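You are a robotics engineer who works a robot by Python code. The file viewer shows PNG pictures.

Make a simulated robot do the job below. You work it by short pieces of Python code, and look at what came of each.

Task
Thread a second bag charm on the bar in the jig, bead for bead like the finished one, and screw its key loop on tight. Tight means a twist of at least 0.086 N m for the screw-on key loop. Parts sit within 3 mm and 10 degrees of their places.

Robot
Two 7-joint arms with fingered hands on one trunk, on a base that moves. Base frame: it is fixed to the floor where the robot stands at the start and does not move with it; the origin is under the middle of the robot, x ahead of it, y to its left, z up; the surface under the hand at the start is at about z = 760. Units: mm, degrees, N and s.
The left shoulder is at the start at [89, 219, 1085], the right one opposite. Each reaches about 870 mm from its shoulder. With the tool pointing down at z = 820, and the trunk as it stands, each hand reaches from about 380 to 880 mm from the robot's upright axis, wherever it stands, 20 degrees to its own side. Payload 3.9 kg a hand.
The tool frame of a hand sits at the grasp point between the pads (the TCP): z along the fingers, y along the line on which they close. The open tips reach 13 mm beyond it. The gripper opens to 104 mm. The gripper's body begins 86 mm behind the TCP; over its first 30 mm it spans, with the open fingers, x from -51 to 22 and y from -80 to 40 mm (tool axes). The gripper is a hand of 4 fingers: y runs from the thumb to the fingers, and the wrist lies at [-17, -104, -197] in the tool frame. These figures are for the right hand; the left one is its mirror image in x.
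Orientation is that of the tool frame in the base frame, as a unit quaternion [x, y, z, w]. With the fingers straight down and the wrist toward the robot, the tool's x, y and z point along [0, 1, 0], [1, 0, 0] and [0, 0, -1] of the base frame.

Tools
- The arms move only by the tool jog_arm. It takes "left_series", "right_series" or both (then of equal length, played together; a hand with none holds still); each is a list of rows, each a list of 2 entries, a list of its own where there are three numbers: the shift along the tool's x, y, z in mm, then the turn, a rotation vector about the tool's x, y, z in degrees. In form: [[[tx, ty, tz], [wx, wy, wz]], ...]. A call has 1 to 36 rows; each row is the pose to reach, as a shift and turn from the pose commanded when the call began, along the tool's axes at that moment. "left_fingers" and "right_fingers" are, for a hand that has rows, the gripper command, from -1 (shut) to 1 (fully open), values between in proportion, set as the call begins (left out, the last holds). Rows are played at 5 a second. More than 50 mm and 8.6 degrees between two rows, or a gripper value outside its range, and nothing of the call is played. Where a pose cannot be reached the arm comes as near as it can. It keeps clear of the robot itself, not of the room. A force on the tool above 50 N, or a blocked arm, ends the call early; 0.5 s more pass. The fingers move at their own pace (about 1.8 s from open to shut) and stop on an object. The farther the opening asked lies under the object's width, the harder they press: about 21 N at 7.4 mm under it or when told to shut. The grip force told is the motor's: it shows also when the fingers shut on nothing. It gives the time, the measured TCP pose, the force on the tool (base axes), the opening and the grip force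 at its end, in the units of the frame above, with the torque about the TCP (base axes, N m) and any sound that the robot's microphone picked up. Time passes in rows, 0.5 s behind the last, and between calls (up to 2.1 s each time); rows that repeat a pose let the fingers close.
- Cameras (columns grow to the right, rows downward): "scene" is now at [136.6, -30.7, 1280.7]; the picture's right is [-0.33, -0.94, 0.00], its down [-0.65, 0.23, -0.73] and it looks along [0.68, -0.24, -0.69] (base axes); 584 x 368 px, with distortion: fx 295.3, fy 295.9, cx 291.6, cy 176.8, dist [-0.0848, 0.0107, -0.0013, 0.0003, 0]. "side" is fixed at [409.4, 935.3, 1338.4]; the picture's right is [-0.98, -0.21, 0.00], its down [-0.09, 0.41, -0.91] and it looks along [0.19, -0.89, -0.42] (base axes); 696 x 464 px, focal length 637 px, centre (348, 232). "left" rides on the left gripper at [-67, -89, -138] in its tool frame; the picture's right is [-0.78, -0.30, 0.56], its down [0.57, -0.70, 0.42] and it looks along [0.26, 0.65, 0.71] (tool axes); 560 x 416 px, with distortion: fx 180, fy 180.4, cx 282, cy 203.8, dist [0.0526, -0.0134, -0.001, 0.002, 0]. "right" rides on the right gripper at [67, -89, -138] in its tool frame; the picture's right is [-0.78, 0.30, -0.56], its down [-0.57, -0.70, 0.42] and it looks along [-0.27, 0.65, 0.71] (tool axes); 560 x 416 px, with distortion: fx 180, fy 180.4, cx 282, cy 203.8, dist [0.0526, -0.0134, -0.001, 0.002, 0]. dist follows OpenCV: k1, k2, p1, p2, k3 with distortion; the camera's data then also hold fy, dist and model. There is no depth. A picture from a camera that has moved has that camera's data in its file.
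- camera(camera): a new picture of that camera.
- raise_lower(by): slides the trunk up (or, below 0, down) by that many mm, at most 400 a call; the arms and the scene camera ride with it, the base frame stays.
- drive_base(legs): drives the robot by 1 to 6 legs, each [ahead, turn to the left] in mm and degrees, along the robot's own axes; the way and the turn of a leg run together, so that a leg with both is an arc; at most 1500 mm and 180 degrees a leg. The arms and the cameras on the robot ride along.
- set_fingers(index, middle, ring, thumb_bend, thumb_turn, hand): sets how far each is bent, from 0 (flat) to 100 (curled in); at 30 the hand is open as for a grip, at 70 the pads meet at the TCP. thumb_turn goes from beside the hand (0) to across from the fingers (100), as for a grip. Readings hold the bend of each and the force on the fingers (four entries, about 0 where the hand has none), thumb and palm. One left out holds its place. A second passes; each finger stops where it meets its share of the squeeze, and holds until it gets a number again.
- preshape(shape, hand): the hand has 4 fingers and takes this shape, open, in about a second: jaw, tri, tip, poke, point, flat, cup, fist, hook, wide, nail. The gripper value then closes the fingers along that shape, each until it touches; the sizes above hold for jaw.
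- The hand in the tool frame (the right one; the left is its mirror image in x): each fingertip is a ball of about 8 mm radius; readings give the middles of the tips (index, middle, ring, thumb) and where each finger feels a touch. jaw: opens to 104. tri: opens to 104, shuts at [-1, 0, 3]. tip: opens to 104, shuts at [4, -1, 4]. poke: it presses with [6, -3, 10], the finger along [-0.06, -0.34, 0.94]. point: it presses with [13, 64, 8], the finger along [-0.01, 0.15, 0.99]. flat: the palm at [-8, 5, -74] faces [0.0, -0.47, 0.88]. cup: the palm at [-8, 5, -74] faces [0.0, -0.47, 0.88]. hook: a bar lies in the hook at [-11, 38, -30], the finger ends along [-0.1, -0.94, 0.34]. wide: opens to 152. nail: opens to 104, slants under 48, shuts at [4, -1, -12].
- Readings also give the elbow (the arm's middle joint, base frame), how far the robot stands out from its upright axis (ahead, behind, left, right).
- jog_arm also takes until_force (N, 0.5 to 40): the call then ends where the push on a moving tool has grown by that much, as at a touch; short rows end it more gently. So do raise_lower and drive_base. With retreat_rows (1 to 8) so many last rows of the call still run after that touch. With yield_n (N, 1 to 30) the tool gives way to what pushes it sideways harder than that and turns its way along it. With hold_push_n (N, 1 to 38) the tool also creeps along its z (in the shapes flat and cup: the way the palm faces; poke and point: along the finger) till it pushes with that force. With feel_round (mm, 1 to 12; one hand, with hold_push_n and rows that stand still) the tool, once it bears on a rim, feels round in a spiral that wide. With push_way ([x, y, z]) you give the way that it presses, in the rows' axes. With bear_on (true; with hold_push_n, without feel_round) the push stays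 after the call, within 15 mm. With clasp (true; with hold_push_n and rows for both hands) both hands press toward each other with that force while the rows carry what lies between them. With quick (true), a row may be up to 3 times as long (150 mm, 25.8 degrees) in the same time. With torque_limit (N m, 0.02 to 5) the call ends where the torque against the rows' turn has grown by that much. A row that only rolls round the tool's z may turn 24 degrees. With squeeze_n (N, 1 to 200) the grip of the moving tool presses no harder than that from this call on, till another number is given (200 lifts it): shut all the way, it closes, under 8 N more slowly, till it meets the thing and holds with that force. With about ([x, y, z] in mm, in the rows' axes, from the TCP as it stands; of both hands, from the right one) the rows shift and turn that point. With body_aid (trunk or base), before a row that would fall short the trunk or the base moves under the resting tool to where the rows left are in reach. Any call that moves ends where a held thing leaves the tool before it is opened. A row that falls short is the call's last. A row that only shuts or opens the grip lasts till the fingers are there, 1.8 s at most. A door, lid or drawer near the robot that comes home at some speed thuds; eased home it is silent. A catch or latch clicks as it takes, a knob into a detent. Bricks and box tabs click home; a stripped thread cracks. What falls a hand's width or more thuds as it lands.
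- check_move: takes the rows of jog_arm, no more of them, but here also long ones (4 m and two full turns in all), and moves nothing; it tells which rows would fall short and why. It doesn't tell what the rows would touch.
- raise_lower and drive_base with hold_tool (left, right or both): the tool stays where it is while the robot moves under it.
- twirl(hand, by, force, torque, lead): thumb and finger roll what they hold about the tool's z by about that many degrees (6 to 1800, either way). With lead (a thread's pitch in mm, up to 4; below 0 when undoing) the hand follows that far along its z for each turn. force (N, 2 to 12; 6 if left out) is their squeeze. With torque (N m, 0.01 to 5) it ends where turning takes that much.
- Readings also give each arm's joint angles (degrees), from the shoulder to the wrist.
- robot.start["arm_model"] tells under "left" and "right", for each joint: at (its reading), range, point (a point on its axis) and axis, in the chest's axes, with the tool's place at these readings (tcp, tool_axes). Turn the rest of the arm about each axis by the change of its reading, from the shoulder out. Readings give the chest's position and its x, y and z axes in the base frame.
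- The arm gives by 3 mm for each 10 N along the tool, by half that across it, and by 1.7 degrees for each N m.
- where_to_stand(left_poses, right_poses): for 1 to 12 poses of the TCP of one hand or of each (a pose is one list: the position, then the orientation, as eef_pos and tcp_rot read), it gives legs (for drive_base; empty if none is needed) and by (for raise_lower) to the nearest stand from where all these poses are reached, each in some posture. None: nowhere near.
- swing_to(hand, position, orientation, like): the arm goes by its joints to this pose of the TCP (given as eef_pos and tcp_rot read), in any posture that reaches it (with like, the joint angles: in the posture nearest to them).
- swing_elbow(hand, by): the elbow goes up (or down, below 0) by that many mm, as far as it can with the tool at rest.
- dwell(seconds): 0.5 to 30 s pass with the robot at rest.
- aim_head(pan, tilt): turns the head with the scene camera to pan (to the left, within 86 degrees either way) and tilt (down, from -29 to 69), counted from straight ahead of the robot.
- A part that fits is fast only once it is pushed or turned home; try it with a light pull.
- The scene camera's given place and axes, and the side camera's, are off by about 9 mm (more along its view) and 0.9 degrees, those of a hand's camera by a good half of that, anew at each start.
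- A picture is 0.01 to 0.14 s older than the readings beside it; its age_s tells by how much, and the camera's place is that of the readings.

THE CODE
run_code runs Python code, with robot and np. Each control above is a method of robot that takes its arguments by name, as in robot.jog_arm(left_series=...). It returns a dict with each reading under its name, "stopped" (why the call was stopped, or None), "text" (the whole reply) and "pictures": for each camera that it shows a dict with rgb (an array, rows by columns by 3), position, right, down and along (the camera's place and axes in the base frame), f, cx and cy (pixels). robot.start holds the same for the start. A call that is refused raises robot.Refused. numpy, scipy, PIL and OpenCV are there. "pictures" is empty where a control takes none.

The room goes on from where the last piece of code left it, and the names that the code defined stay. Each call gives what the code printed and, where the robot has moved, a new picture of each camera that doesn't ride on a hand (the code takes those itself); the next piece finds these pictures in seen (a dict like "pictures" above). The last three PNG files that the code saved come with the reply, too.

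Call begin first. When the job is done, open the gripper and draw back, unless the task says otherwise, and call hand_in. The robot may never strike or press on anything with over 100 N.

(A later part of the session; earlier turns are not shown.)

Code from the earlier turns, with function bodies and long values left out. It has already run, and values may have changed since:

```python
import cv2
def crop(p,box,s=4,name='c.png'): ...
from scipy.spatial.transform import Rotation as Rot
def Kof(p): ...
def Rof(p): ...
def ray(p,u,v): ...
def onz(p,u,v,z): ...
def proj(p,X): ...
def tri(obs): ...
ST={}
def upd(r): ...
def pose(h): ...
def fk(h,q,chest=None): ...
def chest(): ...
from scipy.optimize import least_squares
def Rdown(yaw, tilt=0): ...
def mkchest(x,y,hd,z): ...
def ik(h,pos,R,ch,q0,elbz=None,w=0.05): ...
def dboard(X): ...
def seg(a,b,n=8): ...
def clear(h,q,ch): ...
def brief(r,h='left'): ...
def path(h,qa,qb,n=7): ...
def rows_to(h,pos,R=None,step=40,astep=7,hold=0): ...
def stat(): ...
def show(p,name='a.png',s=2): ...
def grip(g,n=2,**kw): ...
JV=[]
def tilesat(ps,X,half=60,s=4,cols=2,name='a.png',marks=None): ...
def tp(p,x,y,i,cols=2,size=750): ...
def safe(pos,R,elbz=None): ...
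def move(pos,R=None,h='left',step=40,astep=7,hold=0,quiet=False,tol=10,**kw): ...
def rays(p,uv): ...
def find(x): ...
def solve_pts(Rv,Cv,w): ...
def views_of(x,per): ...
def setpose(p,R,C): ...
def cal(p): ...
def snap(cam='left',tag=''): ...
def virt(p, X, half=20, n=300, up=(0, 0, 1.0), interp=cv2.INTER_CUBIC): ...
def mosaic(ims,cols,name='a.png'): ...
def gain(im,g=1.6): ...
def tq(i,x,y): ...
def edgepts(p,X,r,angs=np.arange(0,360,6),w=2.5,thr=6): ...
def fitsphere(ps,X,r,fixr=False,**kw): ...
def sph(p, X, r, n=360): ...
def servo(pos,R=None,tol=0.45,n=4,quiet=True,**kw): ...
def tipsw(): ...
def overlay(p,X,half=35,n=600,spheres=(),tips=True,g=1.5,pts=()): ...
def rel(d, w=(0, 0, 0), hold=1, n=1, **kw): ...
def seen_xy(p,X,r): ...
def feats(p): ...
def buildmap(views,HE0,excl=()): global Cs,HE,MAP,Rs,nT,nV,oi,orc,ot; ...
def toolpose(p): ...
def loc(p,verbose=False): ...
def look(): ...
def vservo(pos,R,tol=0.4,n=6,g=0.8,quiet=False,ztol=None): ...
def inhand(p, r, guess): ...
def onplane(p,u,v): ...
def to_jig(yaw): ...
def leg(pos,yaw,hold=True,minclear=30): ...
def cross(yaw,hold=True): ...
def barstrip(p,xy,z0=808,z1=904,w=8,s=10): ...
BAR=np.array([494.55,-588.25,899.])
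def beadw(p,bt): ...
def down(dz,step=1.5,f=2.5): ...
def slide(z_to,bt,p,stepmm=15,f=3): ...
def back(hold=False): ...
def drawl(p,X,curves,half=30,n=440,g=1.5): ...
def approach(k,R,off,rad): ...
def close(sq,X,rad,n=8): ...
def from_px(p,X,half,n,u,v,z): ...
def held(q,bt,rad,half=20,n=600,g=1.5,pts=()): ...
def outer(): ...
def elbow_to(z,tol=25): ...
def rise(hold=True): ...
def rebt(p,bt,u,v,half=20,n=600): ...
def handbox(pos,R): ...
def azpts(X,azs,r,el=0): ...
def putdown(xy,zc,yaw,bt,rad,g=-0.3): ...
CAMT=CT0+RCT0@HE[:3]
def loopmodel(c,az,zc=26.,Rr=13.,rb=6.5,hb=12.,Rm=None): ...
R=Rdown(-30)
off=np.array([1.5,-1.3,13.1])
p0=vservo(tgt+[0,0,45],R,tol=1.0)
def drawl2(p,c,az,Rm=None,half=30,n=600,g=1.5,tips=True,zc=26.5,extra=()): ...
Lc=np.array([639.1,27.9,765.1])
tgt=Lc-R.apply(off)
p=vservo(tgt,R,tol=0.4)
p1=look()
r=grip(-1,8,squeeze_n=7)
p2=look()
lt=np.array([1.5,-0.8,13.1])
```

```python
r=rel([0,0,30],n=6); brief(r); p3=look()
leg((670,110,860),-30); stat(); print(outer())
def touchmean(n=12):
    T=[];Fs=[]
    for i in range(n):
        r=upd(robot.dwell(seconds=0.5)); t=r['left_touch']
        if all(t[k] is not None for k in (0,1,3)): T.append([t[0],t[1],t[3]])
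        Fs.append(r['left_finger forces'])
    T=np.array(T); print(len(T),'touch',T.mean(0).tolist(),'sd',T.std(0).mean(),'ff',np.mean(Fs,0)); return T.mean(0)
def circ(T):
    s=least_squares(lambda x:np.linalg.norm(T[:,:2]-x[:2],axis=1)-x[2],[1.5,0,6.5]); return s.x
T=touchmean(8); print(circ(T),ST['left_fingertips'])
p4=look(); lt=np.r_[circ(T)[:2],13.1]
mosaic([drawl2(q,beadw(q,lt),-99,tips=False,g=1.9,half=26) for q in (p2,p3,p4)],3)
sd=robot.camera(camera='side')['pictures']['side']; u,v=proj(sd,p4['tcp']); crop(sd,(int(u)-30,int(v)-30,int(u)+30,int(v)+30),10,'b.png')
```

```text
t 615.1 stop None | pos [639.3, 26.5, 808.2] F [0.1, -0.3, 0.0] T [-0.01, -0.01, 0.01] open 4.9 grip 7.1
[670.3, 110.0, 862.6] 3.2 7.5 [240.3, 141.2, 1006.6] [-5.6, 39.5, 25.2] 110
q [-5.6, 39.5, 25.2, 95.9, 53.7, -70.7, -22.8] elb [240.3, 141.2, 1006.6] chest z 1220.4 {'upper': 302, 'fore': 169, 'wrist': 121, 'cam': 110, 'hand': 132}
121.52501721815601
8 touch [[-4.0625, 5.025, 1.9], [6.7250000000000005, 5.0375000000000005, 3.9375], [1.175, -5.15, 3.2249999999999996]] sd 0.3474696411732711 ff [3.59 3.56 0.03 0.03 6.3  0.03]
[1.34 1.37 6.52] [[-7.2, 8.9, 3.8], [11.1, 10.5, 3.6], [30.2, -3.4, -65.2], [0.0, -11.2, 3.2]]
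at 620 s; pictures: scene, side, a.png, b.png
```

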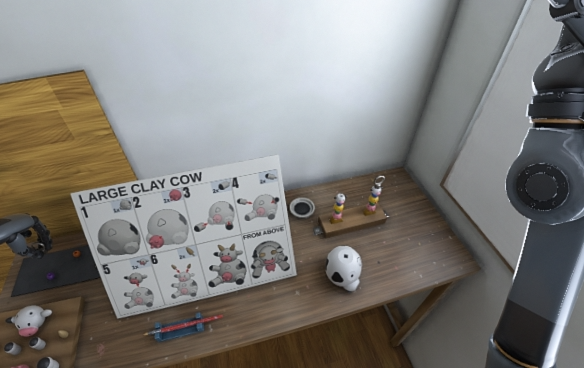

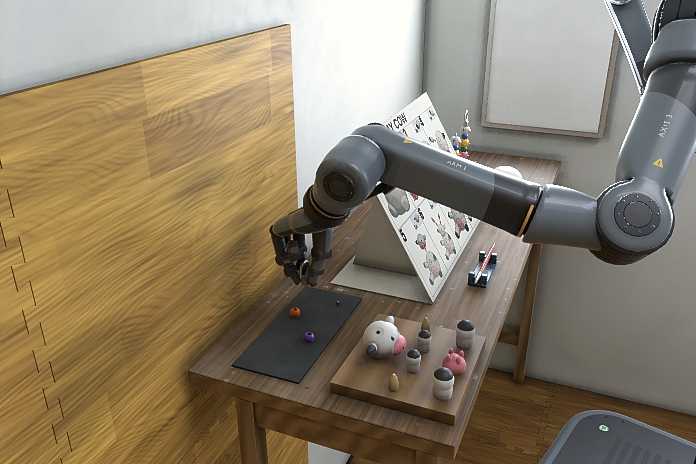

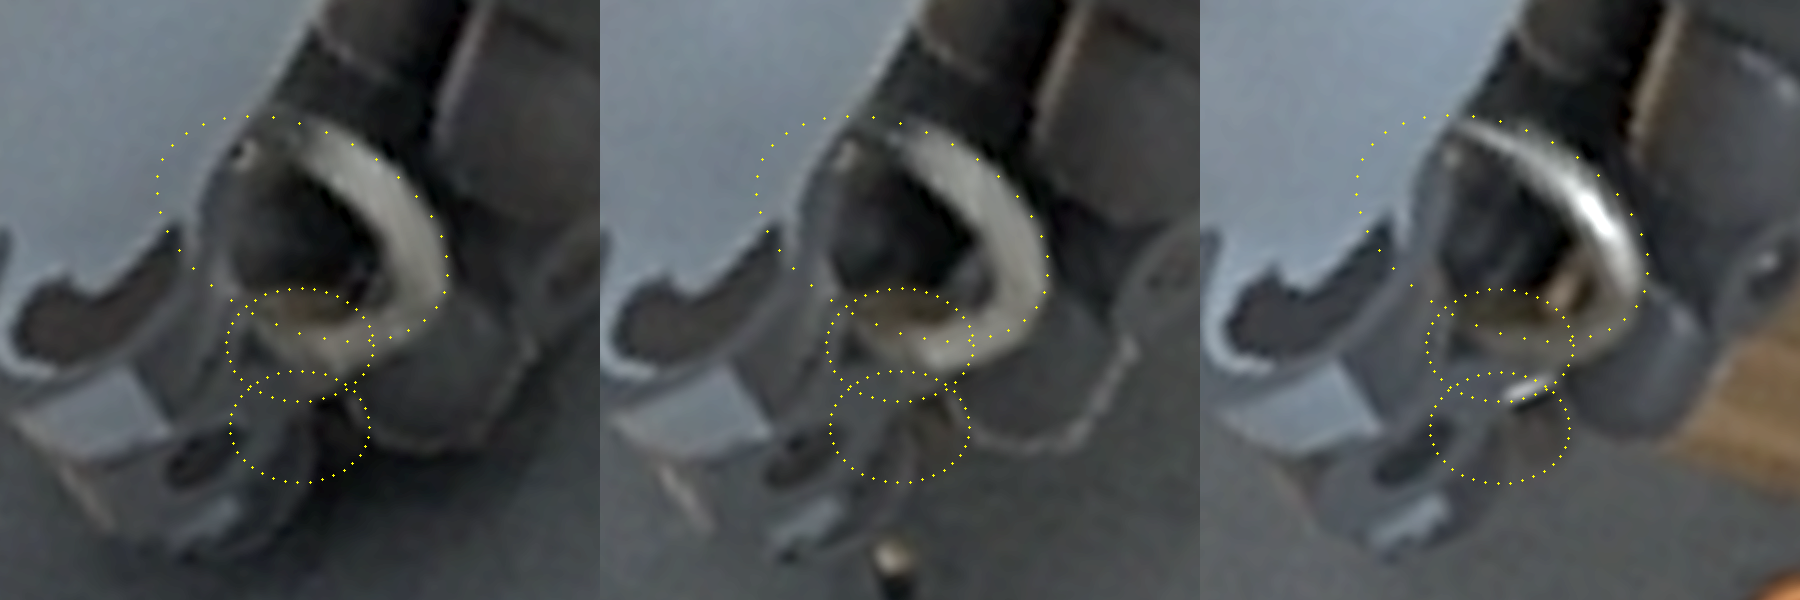

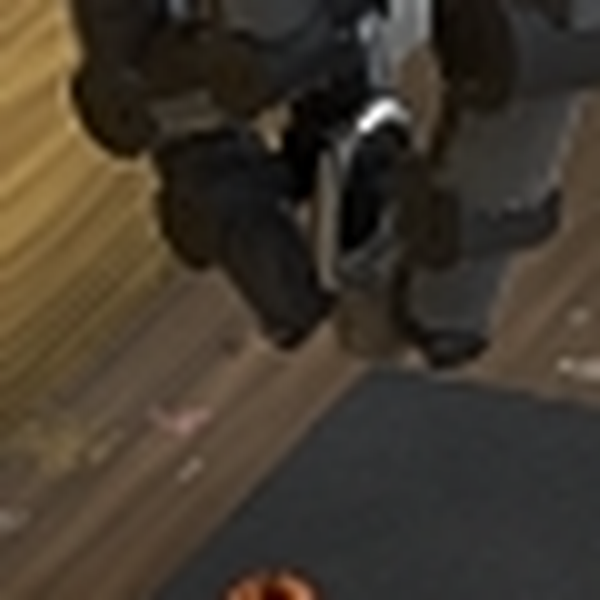

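```python
def vimg(p,X,half=22,n=880,g=2.2):
    vp=virt(p,X,half,n); im=gain(vp['rgb'],g).copy()
    for k in range(0,n,100):
        cv2.putText(im,str(k),(k+2,12),0,.4,(0,255,0),1); cv2.putText(im,str(k),(2,k+12),0,.4,(0,255,0),1)
        for j in range(0,n,100): cv2.drawMarker(im,(k,j),(0,255,0),cv2.MARKER_CROSS,5,1)
    return vp,im
lt0=np.array([1.5,-0.8,13.1])
va,ia=vimg(p1,beadw(p1,lt0)+[0,0,18]); vb,ib=vimg(p3,beadw(p3,lt0)+[0,0,18])
mosaic([ia,ib],2)
```

```text
at 620 s; pictures: a.png
```

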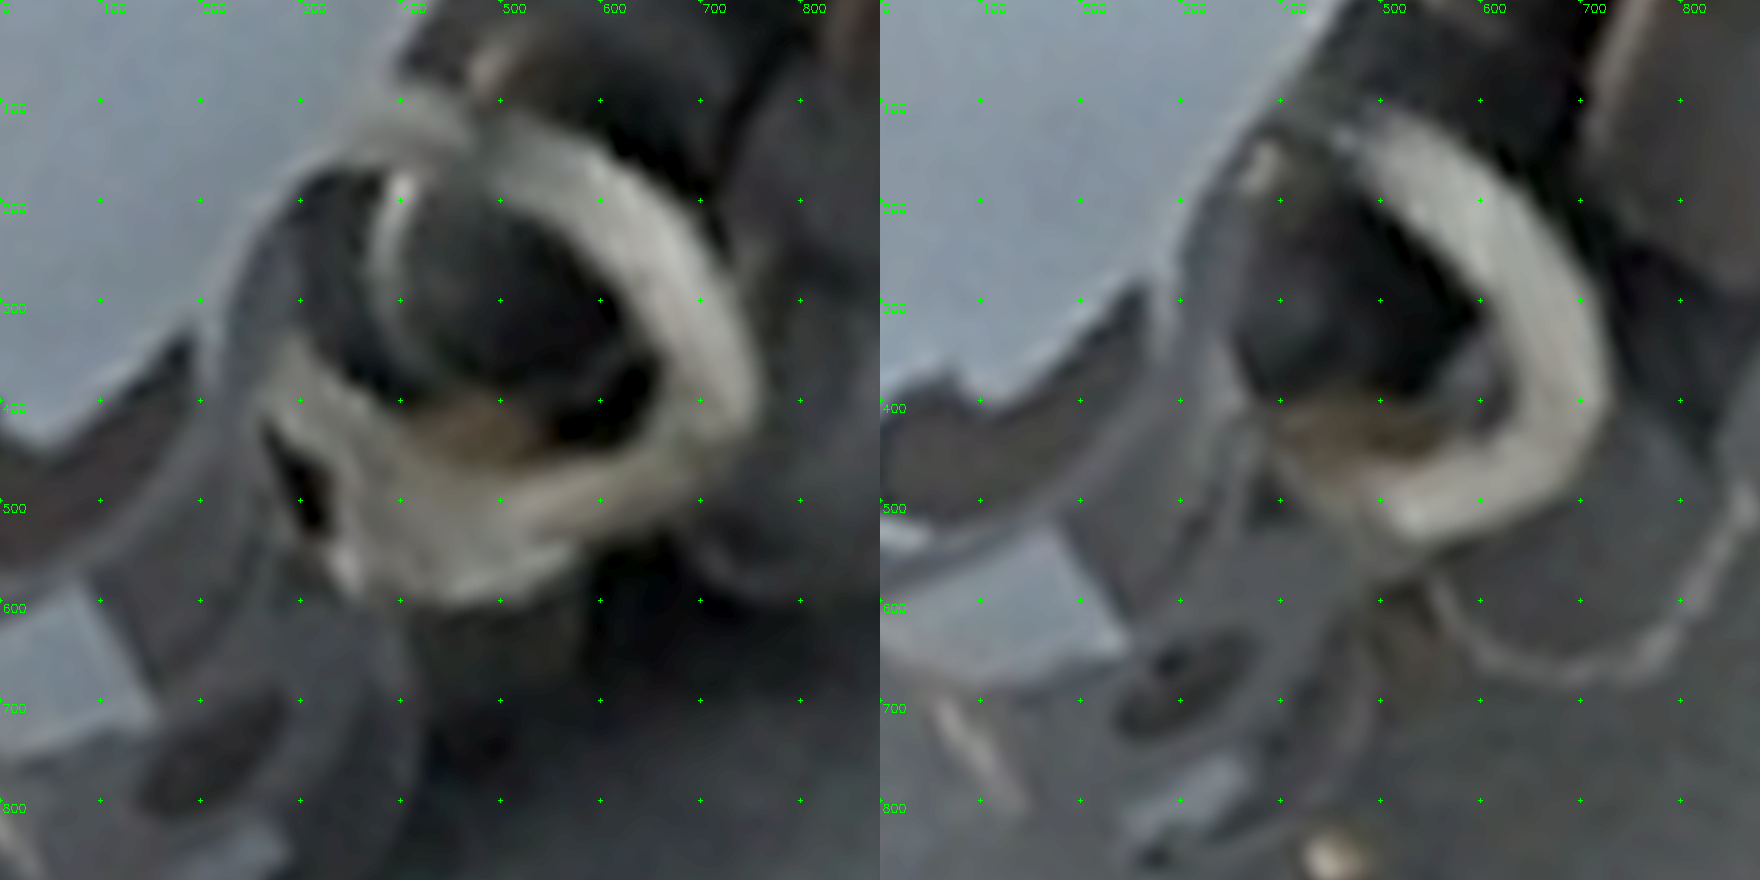

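```python
def ringfit(vp,pts,model,x0,prior):
    pts=np.array(pts,float); t=np.radians(np.arange(0,360,1.))
    def f(x):
        c,Rm,az,zc,Rr=model(x); d=np.array([np.cos(np.radians(az)),np.sin(np.radians(az)),0])
        ring=c+Rm.apply(np.array([0,0,zc])+Rr*(np.cos(t)[:,None]*d+np.sin(t)[:,None]*np.array([0,0,1.])))
        uv=proj(vp,ring); D_=np.linalg.norm(pts[:,None]-uv[None],axis=2); j=D_.argmin(1); tg=uv[(j+1)%360]-uv[j-1]; tg/=np.linalg.norm(tg,axis=1,keepdims=True)
        e=(pts-uv[j]); return np.r_[(e[:,0]*tg[:,1]-e[:,1]*tg[:,0])/6,(x-x0)/prior]
    s=least_squares(f,x0); return s.x,np.sqrt(np.diag(np.linalg.inv(s.jac.T@s.jac))),s.fun[:len(pts)]
I=Rot.identity()
xa,sa,ra=ringfit(va,[(370,125),(430,122),(520,155),(610,210),(680,300),(712,390),(680,460),(600,497),(300,390)],lambda x:(beadw(p1,np.r_[x[:2],13.1]),I,x[2],x[3],x[4]),np.array([1.5,0.5,-99,26.5,13.]),np.array([1.5,1.5,2,.5,.5])); print(xa,sa,ra)
def held_model(p,zc,Rr):
    def m(x):
        Rm=Rot.from_rotvec(p['Rt'].apply(np.radians([x[3],x[4],0]))); piv=beadw(p,np.array([x[0],x[1],3.0]))
        return piv-Rm.apply([0,0,x[2]-3.0]),Rm,x[5],zc,Rr
    return m
xb,sb,rb_=ringfit(vb,[(420,115),(510,160),(590,230),(660,320),(675,400),(630,480),(540,505),(345,370)],held_model(p3,xa[3],xa[4]),np.array([1.4,1.3,13.1,0,0,-99.]),np.array([.4,.4,.4,10,10,15])); print(xb,sb,rb_)
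c,Rm,az,_,_=held_model(p3,xa[3],xa[4])(xb); print('axis in tool',p3['Rt'].inv().apply(Rm.apply([0,0,1.])),'base in tool',p3['Rt'].inv().apply(c-p3['tcp']))
mosaic([drawl2(p1,beadw(p1,np.r_[xa[:2],13.1]),xa[2],tips=False,g=2,half=26,zc=xa[3]),drawl2(p3,c,az,Rm,tips=False,g=2,half=26,zc=xa[3])],2)
```

```text
[  1.03   0.29 -99.59  26.42  12.67] [0.35 0.36 1.08 0.48 0.17] [ 0.72 -0.67 -0.02 -0.19  0.85 -0.39 -0.1   0.21  0.15]
[   1.43    1.42   13.06   -2.26   -1.77 -111.89] [0.39 0.29 0.36 0.78 1.73 1.32] [ 0.65  0.14  0.07 -1.04  0.29  1.5  -1.59  1.18]
axis in tool [ 0.03 -0.04 -1.  ] base in tool [ 1.13  1.85 13.04]
at 620 s; pictures: a.png
```

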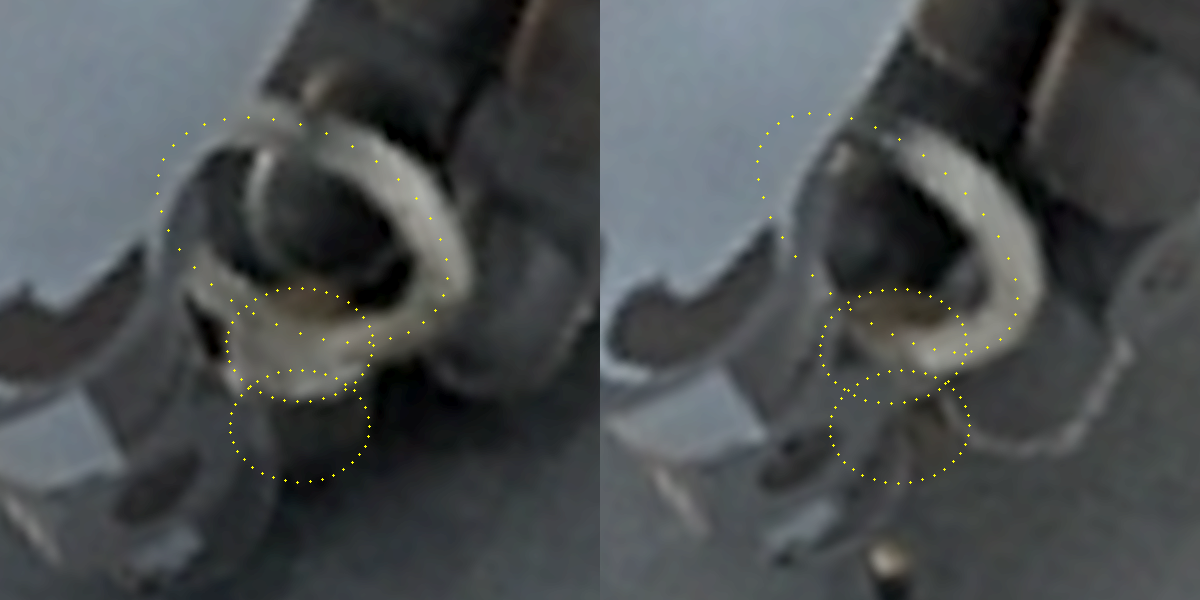

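```python
q=np.array([76,10,-80,70,40,-90,110.])
for yaw in range(25,-140,-15):
    q,e=ik('left',np.r_[BAR[:2],908],Rdown(yaw),chest(),q,elbz=1200)
    print(yaw,round(e,1),q.round(),{k:int(v) for k,v in clear('left',q,chest()).items()},int(dboard(np.r_[BAR[:2],908]+Rdown(yaw).apply(CAMT))[0]))
lt=np.array([1.15,1.8,13.0]); ax_t=np.array([0.03,-0.04,-1.])
rise(); print(outer(),ST['left_finger forces']); cross(-20); stat()
p5=look(); T=touchmean(6); print(circ(T))
vc,ic=vimg(p5,beadw(p5,lt0)+[0,0,18],g=1.4); mosaic([ib,ic],2)
```

```text
25 0.0 [  92.   -8. -100.   47.   73.  -88.  127.] {'upper': 232, 'fore': 160, 'wrist': 124, 'cam': 230, 'hand': 70} 269
10 0.0 [ 89.   1. -96.  62.  62. -84. 121.] {'upper': 208, 'fore': 145, 'wrist': 118, 'cam': 226, 'hand': 77} 267
-5 0.0 [ 87.   8. -95.  72.  54. -78. 112.] {'upper': 193, 'fore': 133, 'wrist': 112, 'cam': 217, 'hand': 91} 259
-20 0.0 [ 85.  14. -95.  78.  49. -70. 101.] {'upper': 184, 'fore': 121, 'wrist': 104, 'cam': 203, 'hand': 88} 246
-35 0.0 [ 84.  19. -95.  82.  47. -60.  89.] {'upper': 178, 'fore': 107, 'wrist': 96, 'cam': 186, 'hand': 71} 230
-50 0.0 [ 83.  23. -94.  84.  48. -51.  74.] {'upper': 174, 'fore': 88, 'wrist': 84, 'cam': 166, 'hand': 62} 210
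-65 0.0 [ 82.  25. -93.  83.  55. -42.  55.] {'upper': 173, 'fore': 69, 'wrist': 69, 'cam': 143, 'hand': 59} 187
-80 0.0 [ 82.  25. -90.  81.  70. -36.  28.] {'upper': 173, 'fore': 50, 'wrist': 53, 'cam': 119, 'hand': 64} 162
-95 0.0 [ 82.  23. -87.  75.  91. -37.  -4.] {'upper': 174, 'fore': 37, 'wrist': 42, 'cam': 93, 'hand': 72} 136
-110 0.0 [ 83.  19. -83.  64. 110. -45. -35.] {'upper': 178, 'fore': 35, 'wrist': 40, 'cam': 67, 'hand': 74} 108
-125 0.0 [ 85.  11. -82.  46. 123. -57. -61.] {'upper': 189, 'fore': 39, 'wrist': 47, 'cam': 41, 'hand': 72} 81
[658.6, 151.2, 930.0] 2.4 7.3 [245.5, 167.1, 1027.8] [-6.8, 45.0, 33.8] 156
[651.3, 149.1, 1091.7] 3.8 7.0 [285.5, 187.1, 1082.3] [-0.8, 57.5, 42.0] 171
126.3581908172915 [4.0, 4.5, 0.0, 0.0, 6.9, 0.0]
[638.3, -48.6, 1100.9] 3.8 7.1 [319.8, 163.6, 1079.2] [9.1, 56.7, 18.4] 101
[589.4, -252.5, 1098.0] 4.0 6.6 [401.9, 76.7, 1089.6] [34.0, 51.0, -17.6] 93
[521.5, -482.5, 1094.8] 3.7 6.5 [432.5, -108.1, 1117.8] [61.2, 23.6, -45.2] 90
[493.7, -584.1, 1069.5] 3.7 7.1 [413.9, -197.3, 1164.4] [75.5, 11.0, -58.4] 120
 elbow [425.0, -189.0, 1197.6] None 165
[496.2, -588.8, 975.9] 3.3 7.4 [415.2, -187.4, 1158.1] [74.4, 12.9, -72.7] 104
q [74.4, 12.9, -72.7, 80.1, 36.9, -85.2, 87.0] elb [415.2, -187.4, 1158.1] chest z 1223.2 {'upper': 162, 'fore': 146, 'wrist': 121, 'cam': 224, 'hand': 104}
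6 touch [[-3.6666666666666665, 5.1000000000000005, 1.8499999999999999], [6.983333333333333, 6.016666666666667, 2.733333333333333], [1.1666666666666667, -5.283333333333333, 2.9499999999999997]] sd 0.3649127304046156 ff [3.92 4.88 0.05 0.02 6.57 0.07]
[2.01 1.43 6.76]
at 636 s; pictures: scene, side, a.png
```

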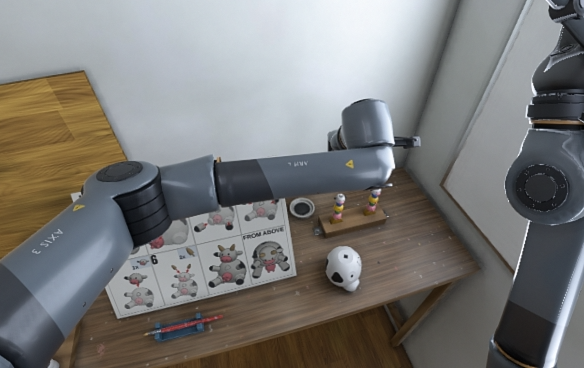

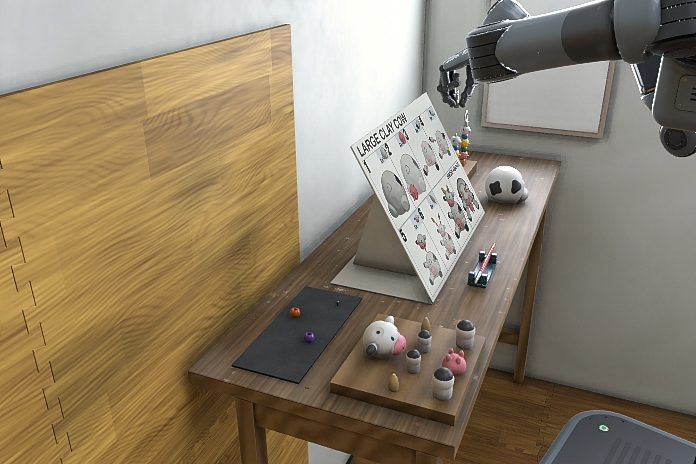

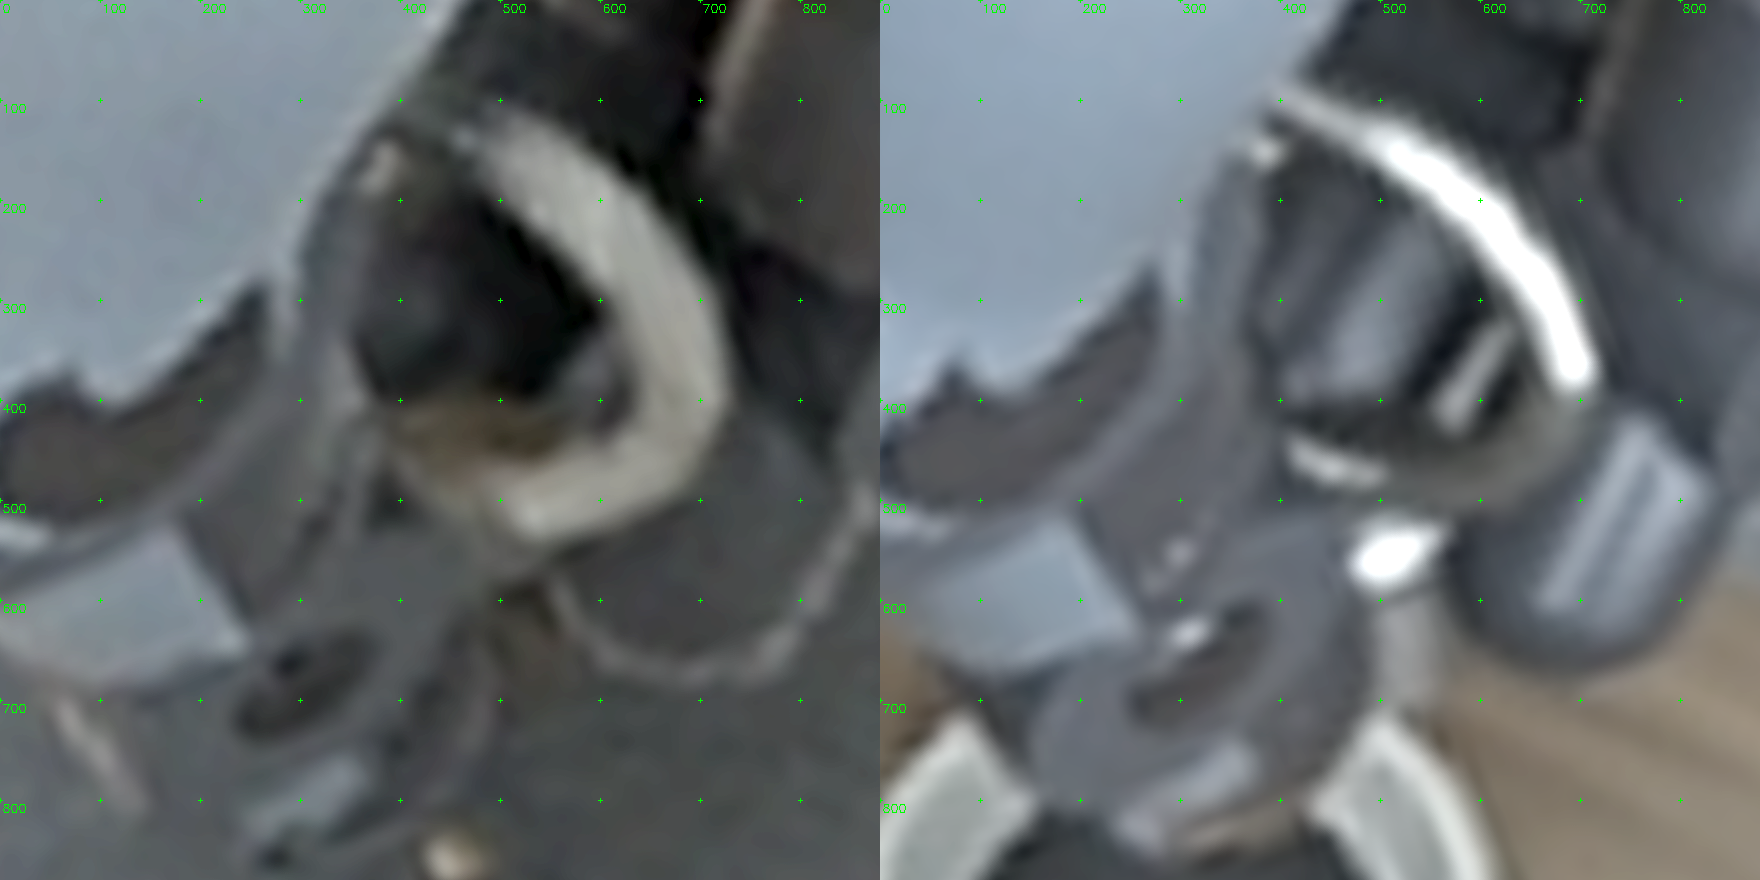

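```python
lt=np.array([1.5,1.85,13.0]); bt=lt
a_=ax_t/np.linalg.norm(ax_t); RC=Rot.from_rotvec(np.cross(a_,[0,0,-1.])*0.8)
def RL(yaw): return Rdown(yaw)*RC
print(RL(0).apply(a_))
R=RL(18)
r=move(np.r_[BAR[:2],945]-R.apply(lt),R,astep=5); stat()
p0=vservo(np.r_[BAR[:2],915]-R.apply(lt),R,tol=0.8)
p=vservo(np.r_[BAR[:2],903]-R.apply(lt),R,tol=0.3,ztol=0.8,n=8)
mosaic([drawl2(q,beadw(q,lt),18-82,tips=False,g=1.3,half=40,extra=[BAR]) for q in (p0,p)],2)
```

```text
[-0.01  0.01  1.  ]
t 638.0 stop None | pos [491.6, -591.1, 956.7] F [0.3, -0.2, -0.3] T [0.03, -0.02, 0.01] open 3.3 grip 6.9
q [81.7, -4.2, -75.0, 53.6, 46.7, -99.8, 114.6] elb [358.4, -261.1, 1170.1] chest z 1222.7 {'upper': 206, 'fore': 162, 'wrist': 135, 'cam': 242, 'hand': 76}
vservo 3 nin 48 err [-0.33 -0.25  0.29] [-0.14 -0.24  0.35] F [-0.1, -0.6, 1.1] ff [3.9, 4.9, 0.1, 0.0, 6.6, 0.1]
vservo 7 nin 28 err [-0.08  0.27  0.55] [-0.11  0.13 -0.14] F [-0.5, -0.2, -0.9] ff [4.1, 4.6, 0.1, 0.0, 6.2, 0.0]
at 645 s; pictures: scene, side, a.png
```

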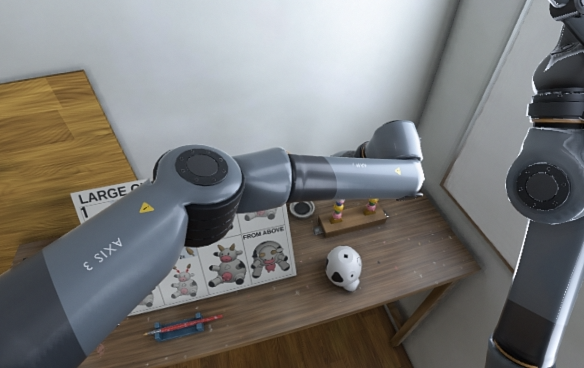

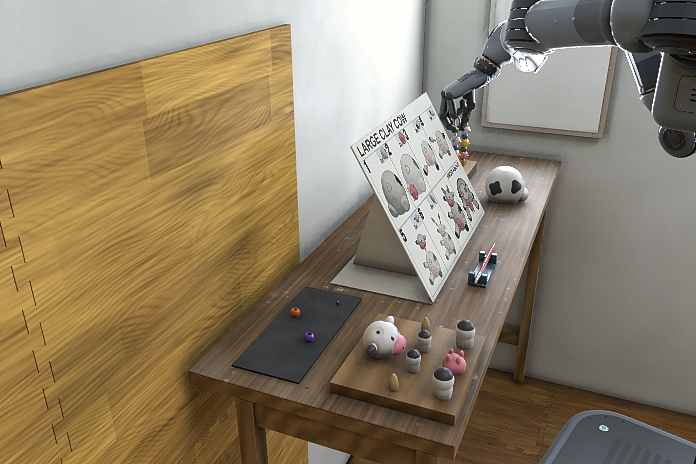

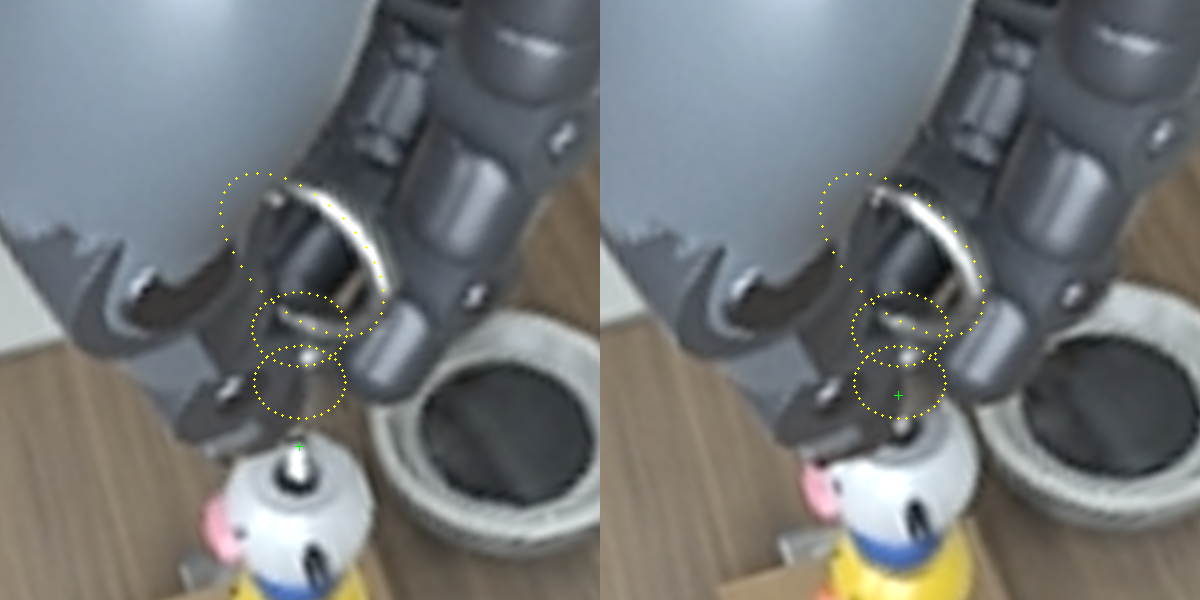

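```python
p5,st=down(9,step=0.7,f=2)
print(ST['text'] if 'text' in ST else '', ST['left_touch'])
mosaic([drawl2(q,beadw(q,lt),18-82,tips=False,g=1.3,half=30,extra=[BAR]) for q in (p,p5)],2)
```

```text
free bead [ 494.13 -587.54  894.44] F [0.08, 0.08, -0.42] ff [3.8, 4.7, 0.0, 0.0, 6.0, 0.0] 30
 [[-3.9, 4.9, 3.3], [7.0, 5.0, 2.8], None, [1.3, -4.9, 2.9]]
at 649 s; pictures: scene, side, a.png
```

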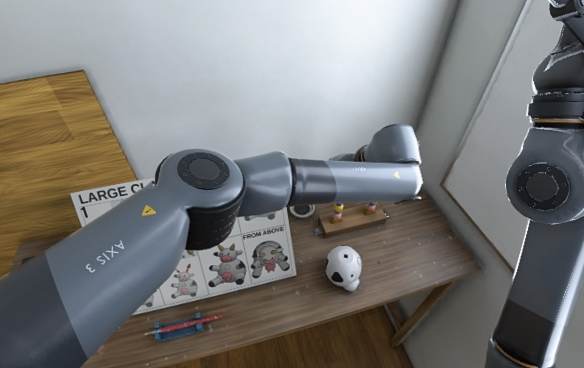

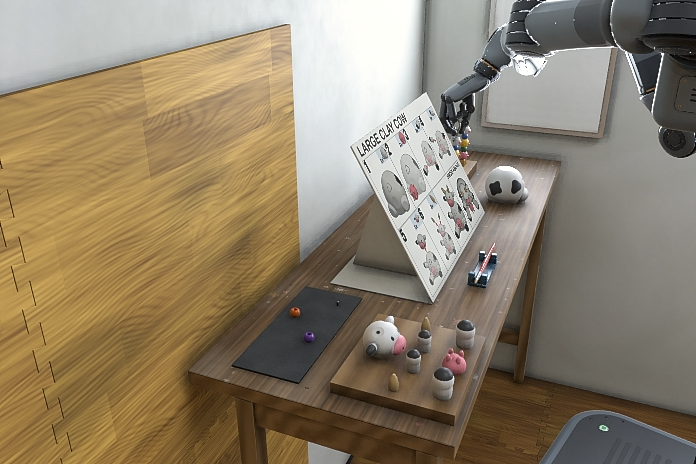

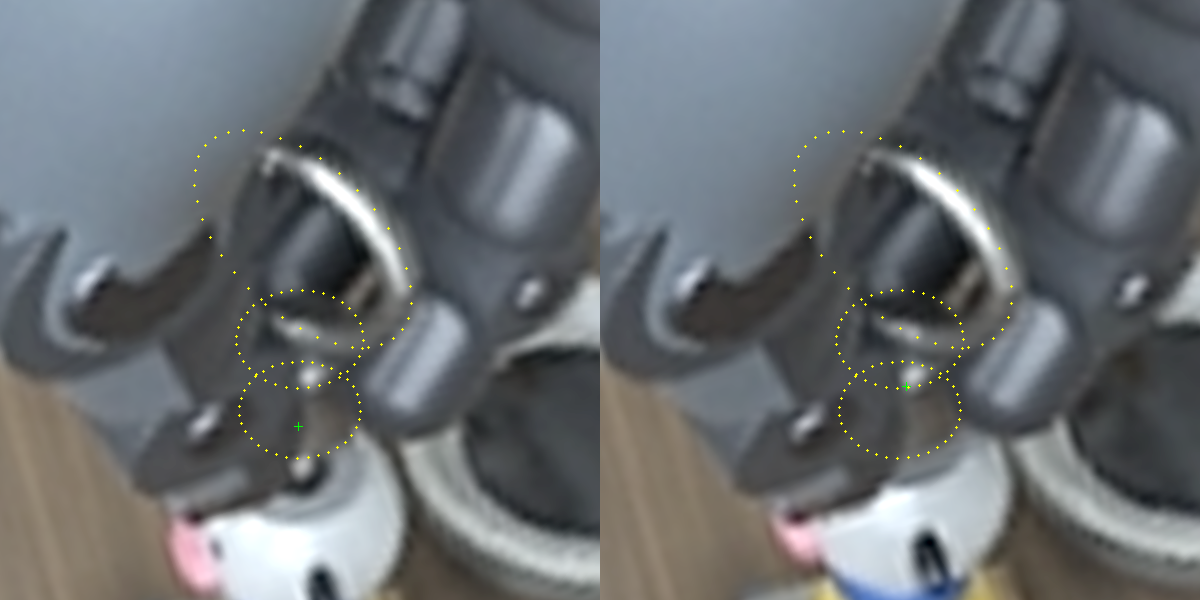

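```python
r=rel([0,0,-4],n=8,hold=0,until_force=2); print(r['text'][:900]); 
r=upd(robot.dwell(seconds=1)); p6=look(); print(beadw(p6,lt),r['left_mean force'],r['left_finger forces'],r['left_touch'])
mosaic([drawl2(q,beadw(q,lt),18-82,tips=False,g=1.3,half=30,extra=[BAR]) for q in (p5,p6)],2)
```

```text
clock: 651.2
left_eef_pos: [493.5, -590.6, 904.9]
left_tcp_rot: [0.588, 0.809, -0.004, -0.019]
left_force: [-0.5, 0.6, 0.6]
left_wrist_torque: [-0.01, 0.01, 0.03]
left_opening: 4.1
left_gripper_force: 5.0
left_shape: tri
left_bend: [69.0, 69.0, 100.0, 68.0, 100.0]
left_finger forces: [3.0, 4.1, 0.0, 0.1, 4.9, 0.0]
left_fingertips: [[-6.6, 8.2, 4.4], [10.7, 8.4, 3.2], [30.4, -5.2, -62.7], [0.4, -10.9, 2.3]]
left_touch: [[-4.0, 5.1, 1.9], [7.5, 4.9, 2.9], -, [1.2, -5.5, 2.6]]
left_joint angles: [87.0, -5.2, -92.4, 50.3, 62.9, -88.8, 120.1]
left_elbow: [353.0, -270.3, 1184.3]
right_eef_pos: [277.3, -604.2, 1434.3]
right_tcp_rot: [0.308, 0.204, 0.929, 0.031]
right_force: [-0.4, -0.7, 0.2]
right_wrist_torque: [-0.01, -0.02, 0.0]
right_opening: 104.0
right_gripper_force: 0.0
right_shape: jaw
right_bend: [30.0, 30.0, 30.0, 30.0, 98.0]
right_finger forces: [0.1, 0.0, 0.0, 0.0, 0.0, 0.0]
right_fi
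[ 493.57 -588.17  892.06] [0.28, 0.22, 0.98] [3.1, 4.0, 0.0, 0.1, 4.9, 0.0] [[-4.1, 4.8, 2.2], [7.1, 4.9, 3.1], None, [1.0, -5.3, 1.8]]
at 652 s; pictures: scene, side, a.png
```

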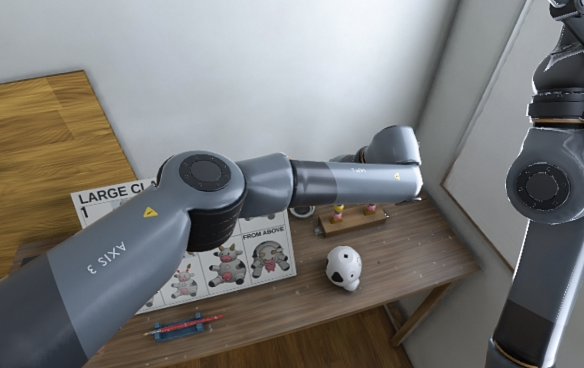

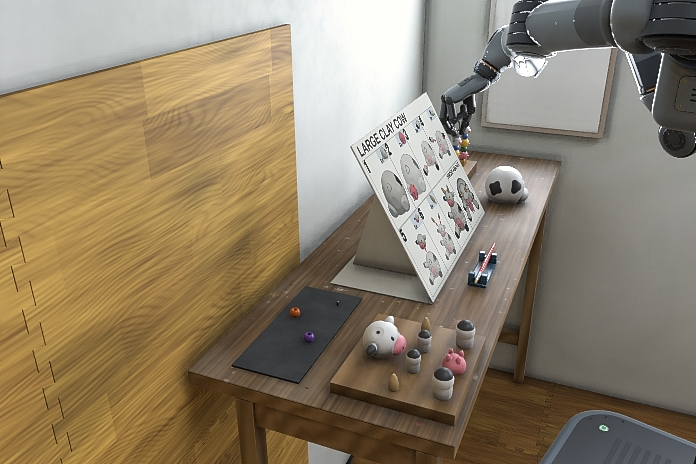

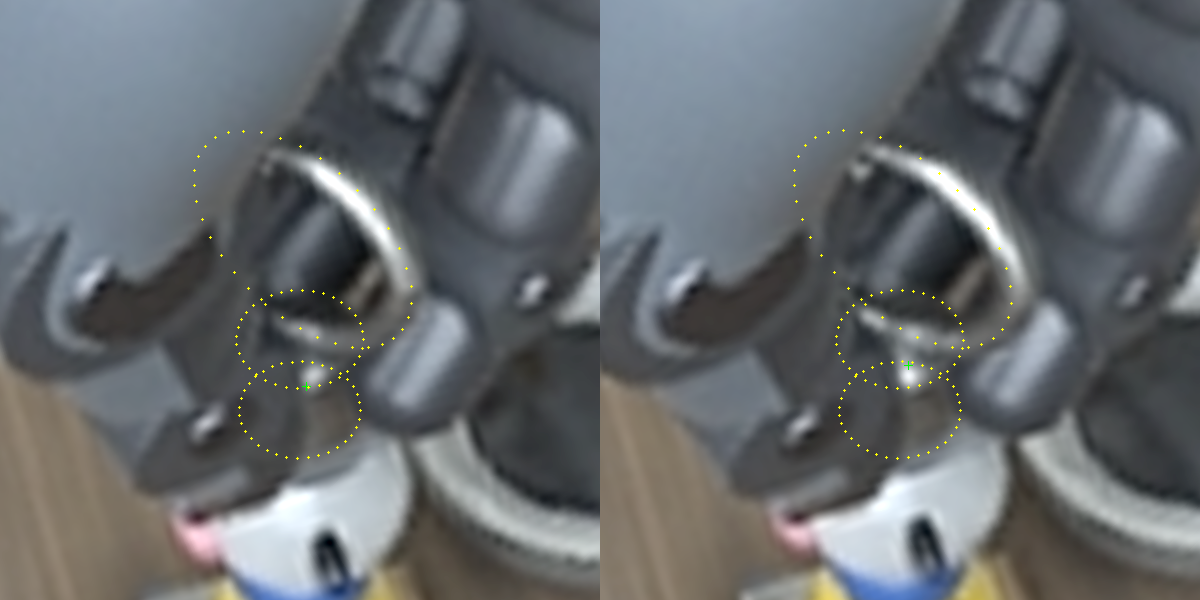

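```python
vm,im_=vimg(JV[6],[477.1,-686.3,912],half=22,g=1.1); vm2,im2=vimg(JV[5],[477.1,-686.3,912],half=22,g=1.1); mosaic([im_,im2],2,'b.png')
def turn(deg,step=5,**kw):
    p0,R0=pose('left'); w=R0.inv().apply([0,0,1.]); n=int(np.ceil(abs(deg)/step))
    rows=[[[0,0,0],(w*deg*i/n).tolist()] for i in range(1,n+1)]
    r=upd(robot.jog_arm(left_series=rows,about=lt.tolist(),**kw))
    y=pose('left')[1].apply([0,1,0]); print('yaw',round(np.degrees(np.arctan2(y[1],y[0])),1),end=' '); brief(r)
    ex=[l for l in r['text'].split('\n') if not l.startswith(('left_','right_','clock','trunk','robot x','stands','chest','head'))]; print(ex)
    return r
def wrench(n=6):
    T=[];Fm=[]
    for i in range(n):
        r=upd(robot.dwell(seconds=0.5)); T.append(r['left_wrist_torque']); Fm.append(r['left_mean force'])
    T=np.array(T); print('F',np.mean(Fm,0),'T %.3f %.3f %.3f'%tuple(T.mean(0)),'+- %.3f'%(T[:,2].std()/np.sqrt(n)),'ff',r['left_finger forces']); return T.mean(0),np.mean(Fm,0)
r=turn(-40,hold_push_n=2.5,torque_limit=0.07); wrench(4)
p7=look(); print(beadw(p7,lt)); stat()
mosaic([drawl2(q,beadw(q,lt),np.degrees(np.arctan2(*q['Rt'].apply([0,1,0])[1::-1]))-82,tips=False,g=1.3,half=30,extra=[BAR]) for q in (p6,p7)],2)
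```

```text
yaw -21.8 t 654.3 stop None | pos [492.6, -589.9, 903.7] F [-0.3, 0.4, 1.9] T [0.0, -0.04, 0.01] open 4.1 grip 5.3
["left joints allow a turn about the tool's z of: [100.0, -40.0]"]
F [0.19 0.38 1.5 ] T 0.020 -0.000 0.000 +- 0.000 ff [3.2, 3.7, 0.0, 0.0, 4.8, 0.1]
[ 494.02 -588.37  890.99]
q [85.4, 13.0, -95.2, 76.4, 51.2, -69.2, 97.7] elb [414.1, -205.7, 1202.1] chest z 1221.1 {'upper': 186, 'fore': 120, 'wrist': 106, 'cam': 204, 'hand': 87}
at 656 s; pictures: scene, side, b.png, a.png
```

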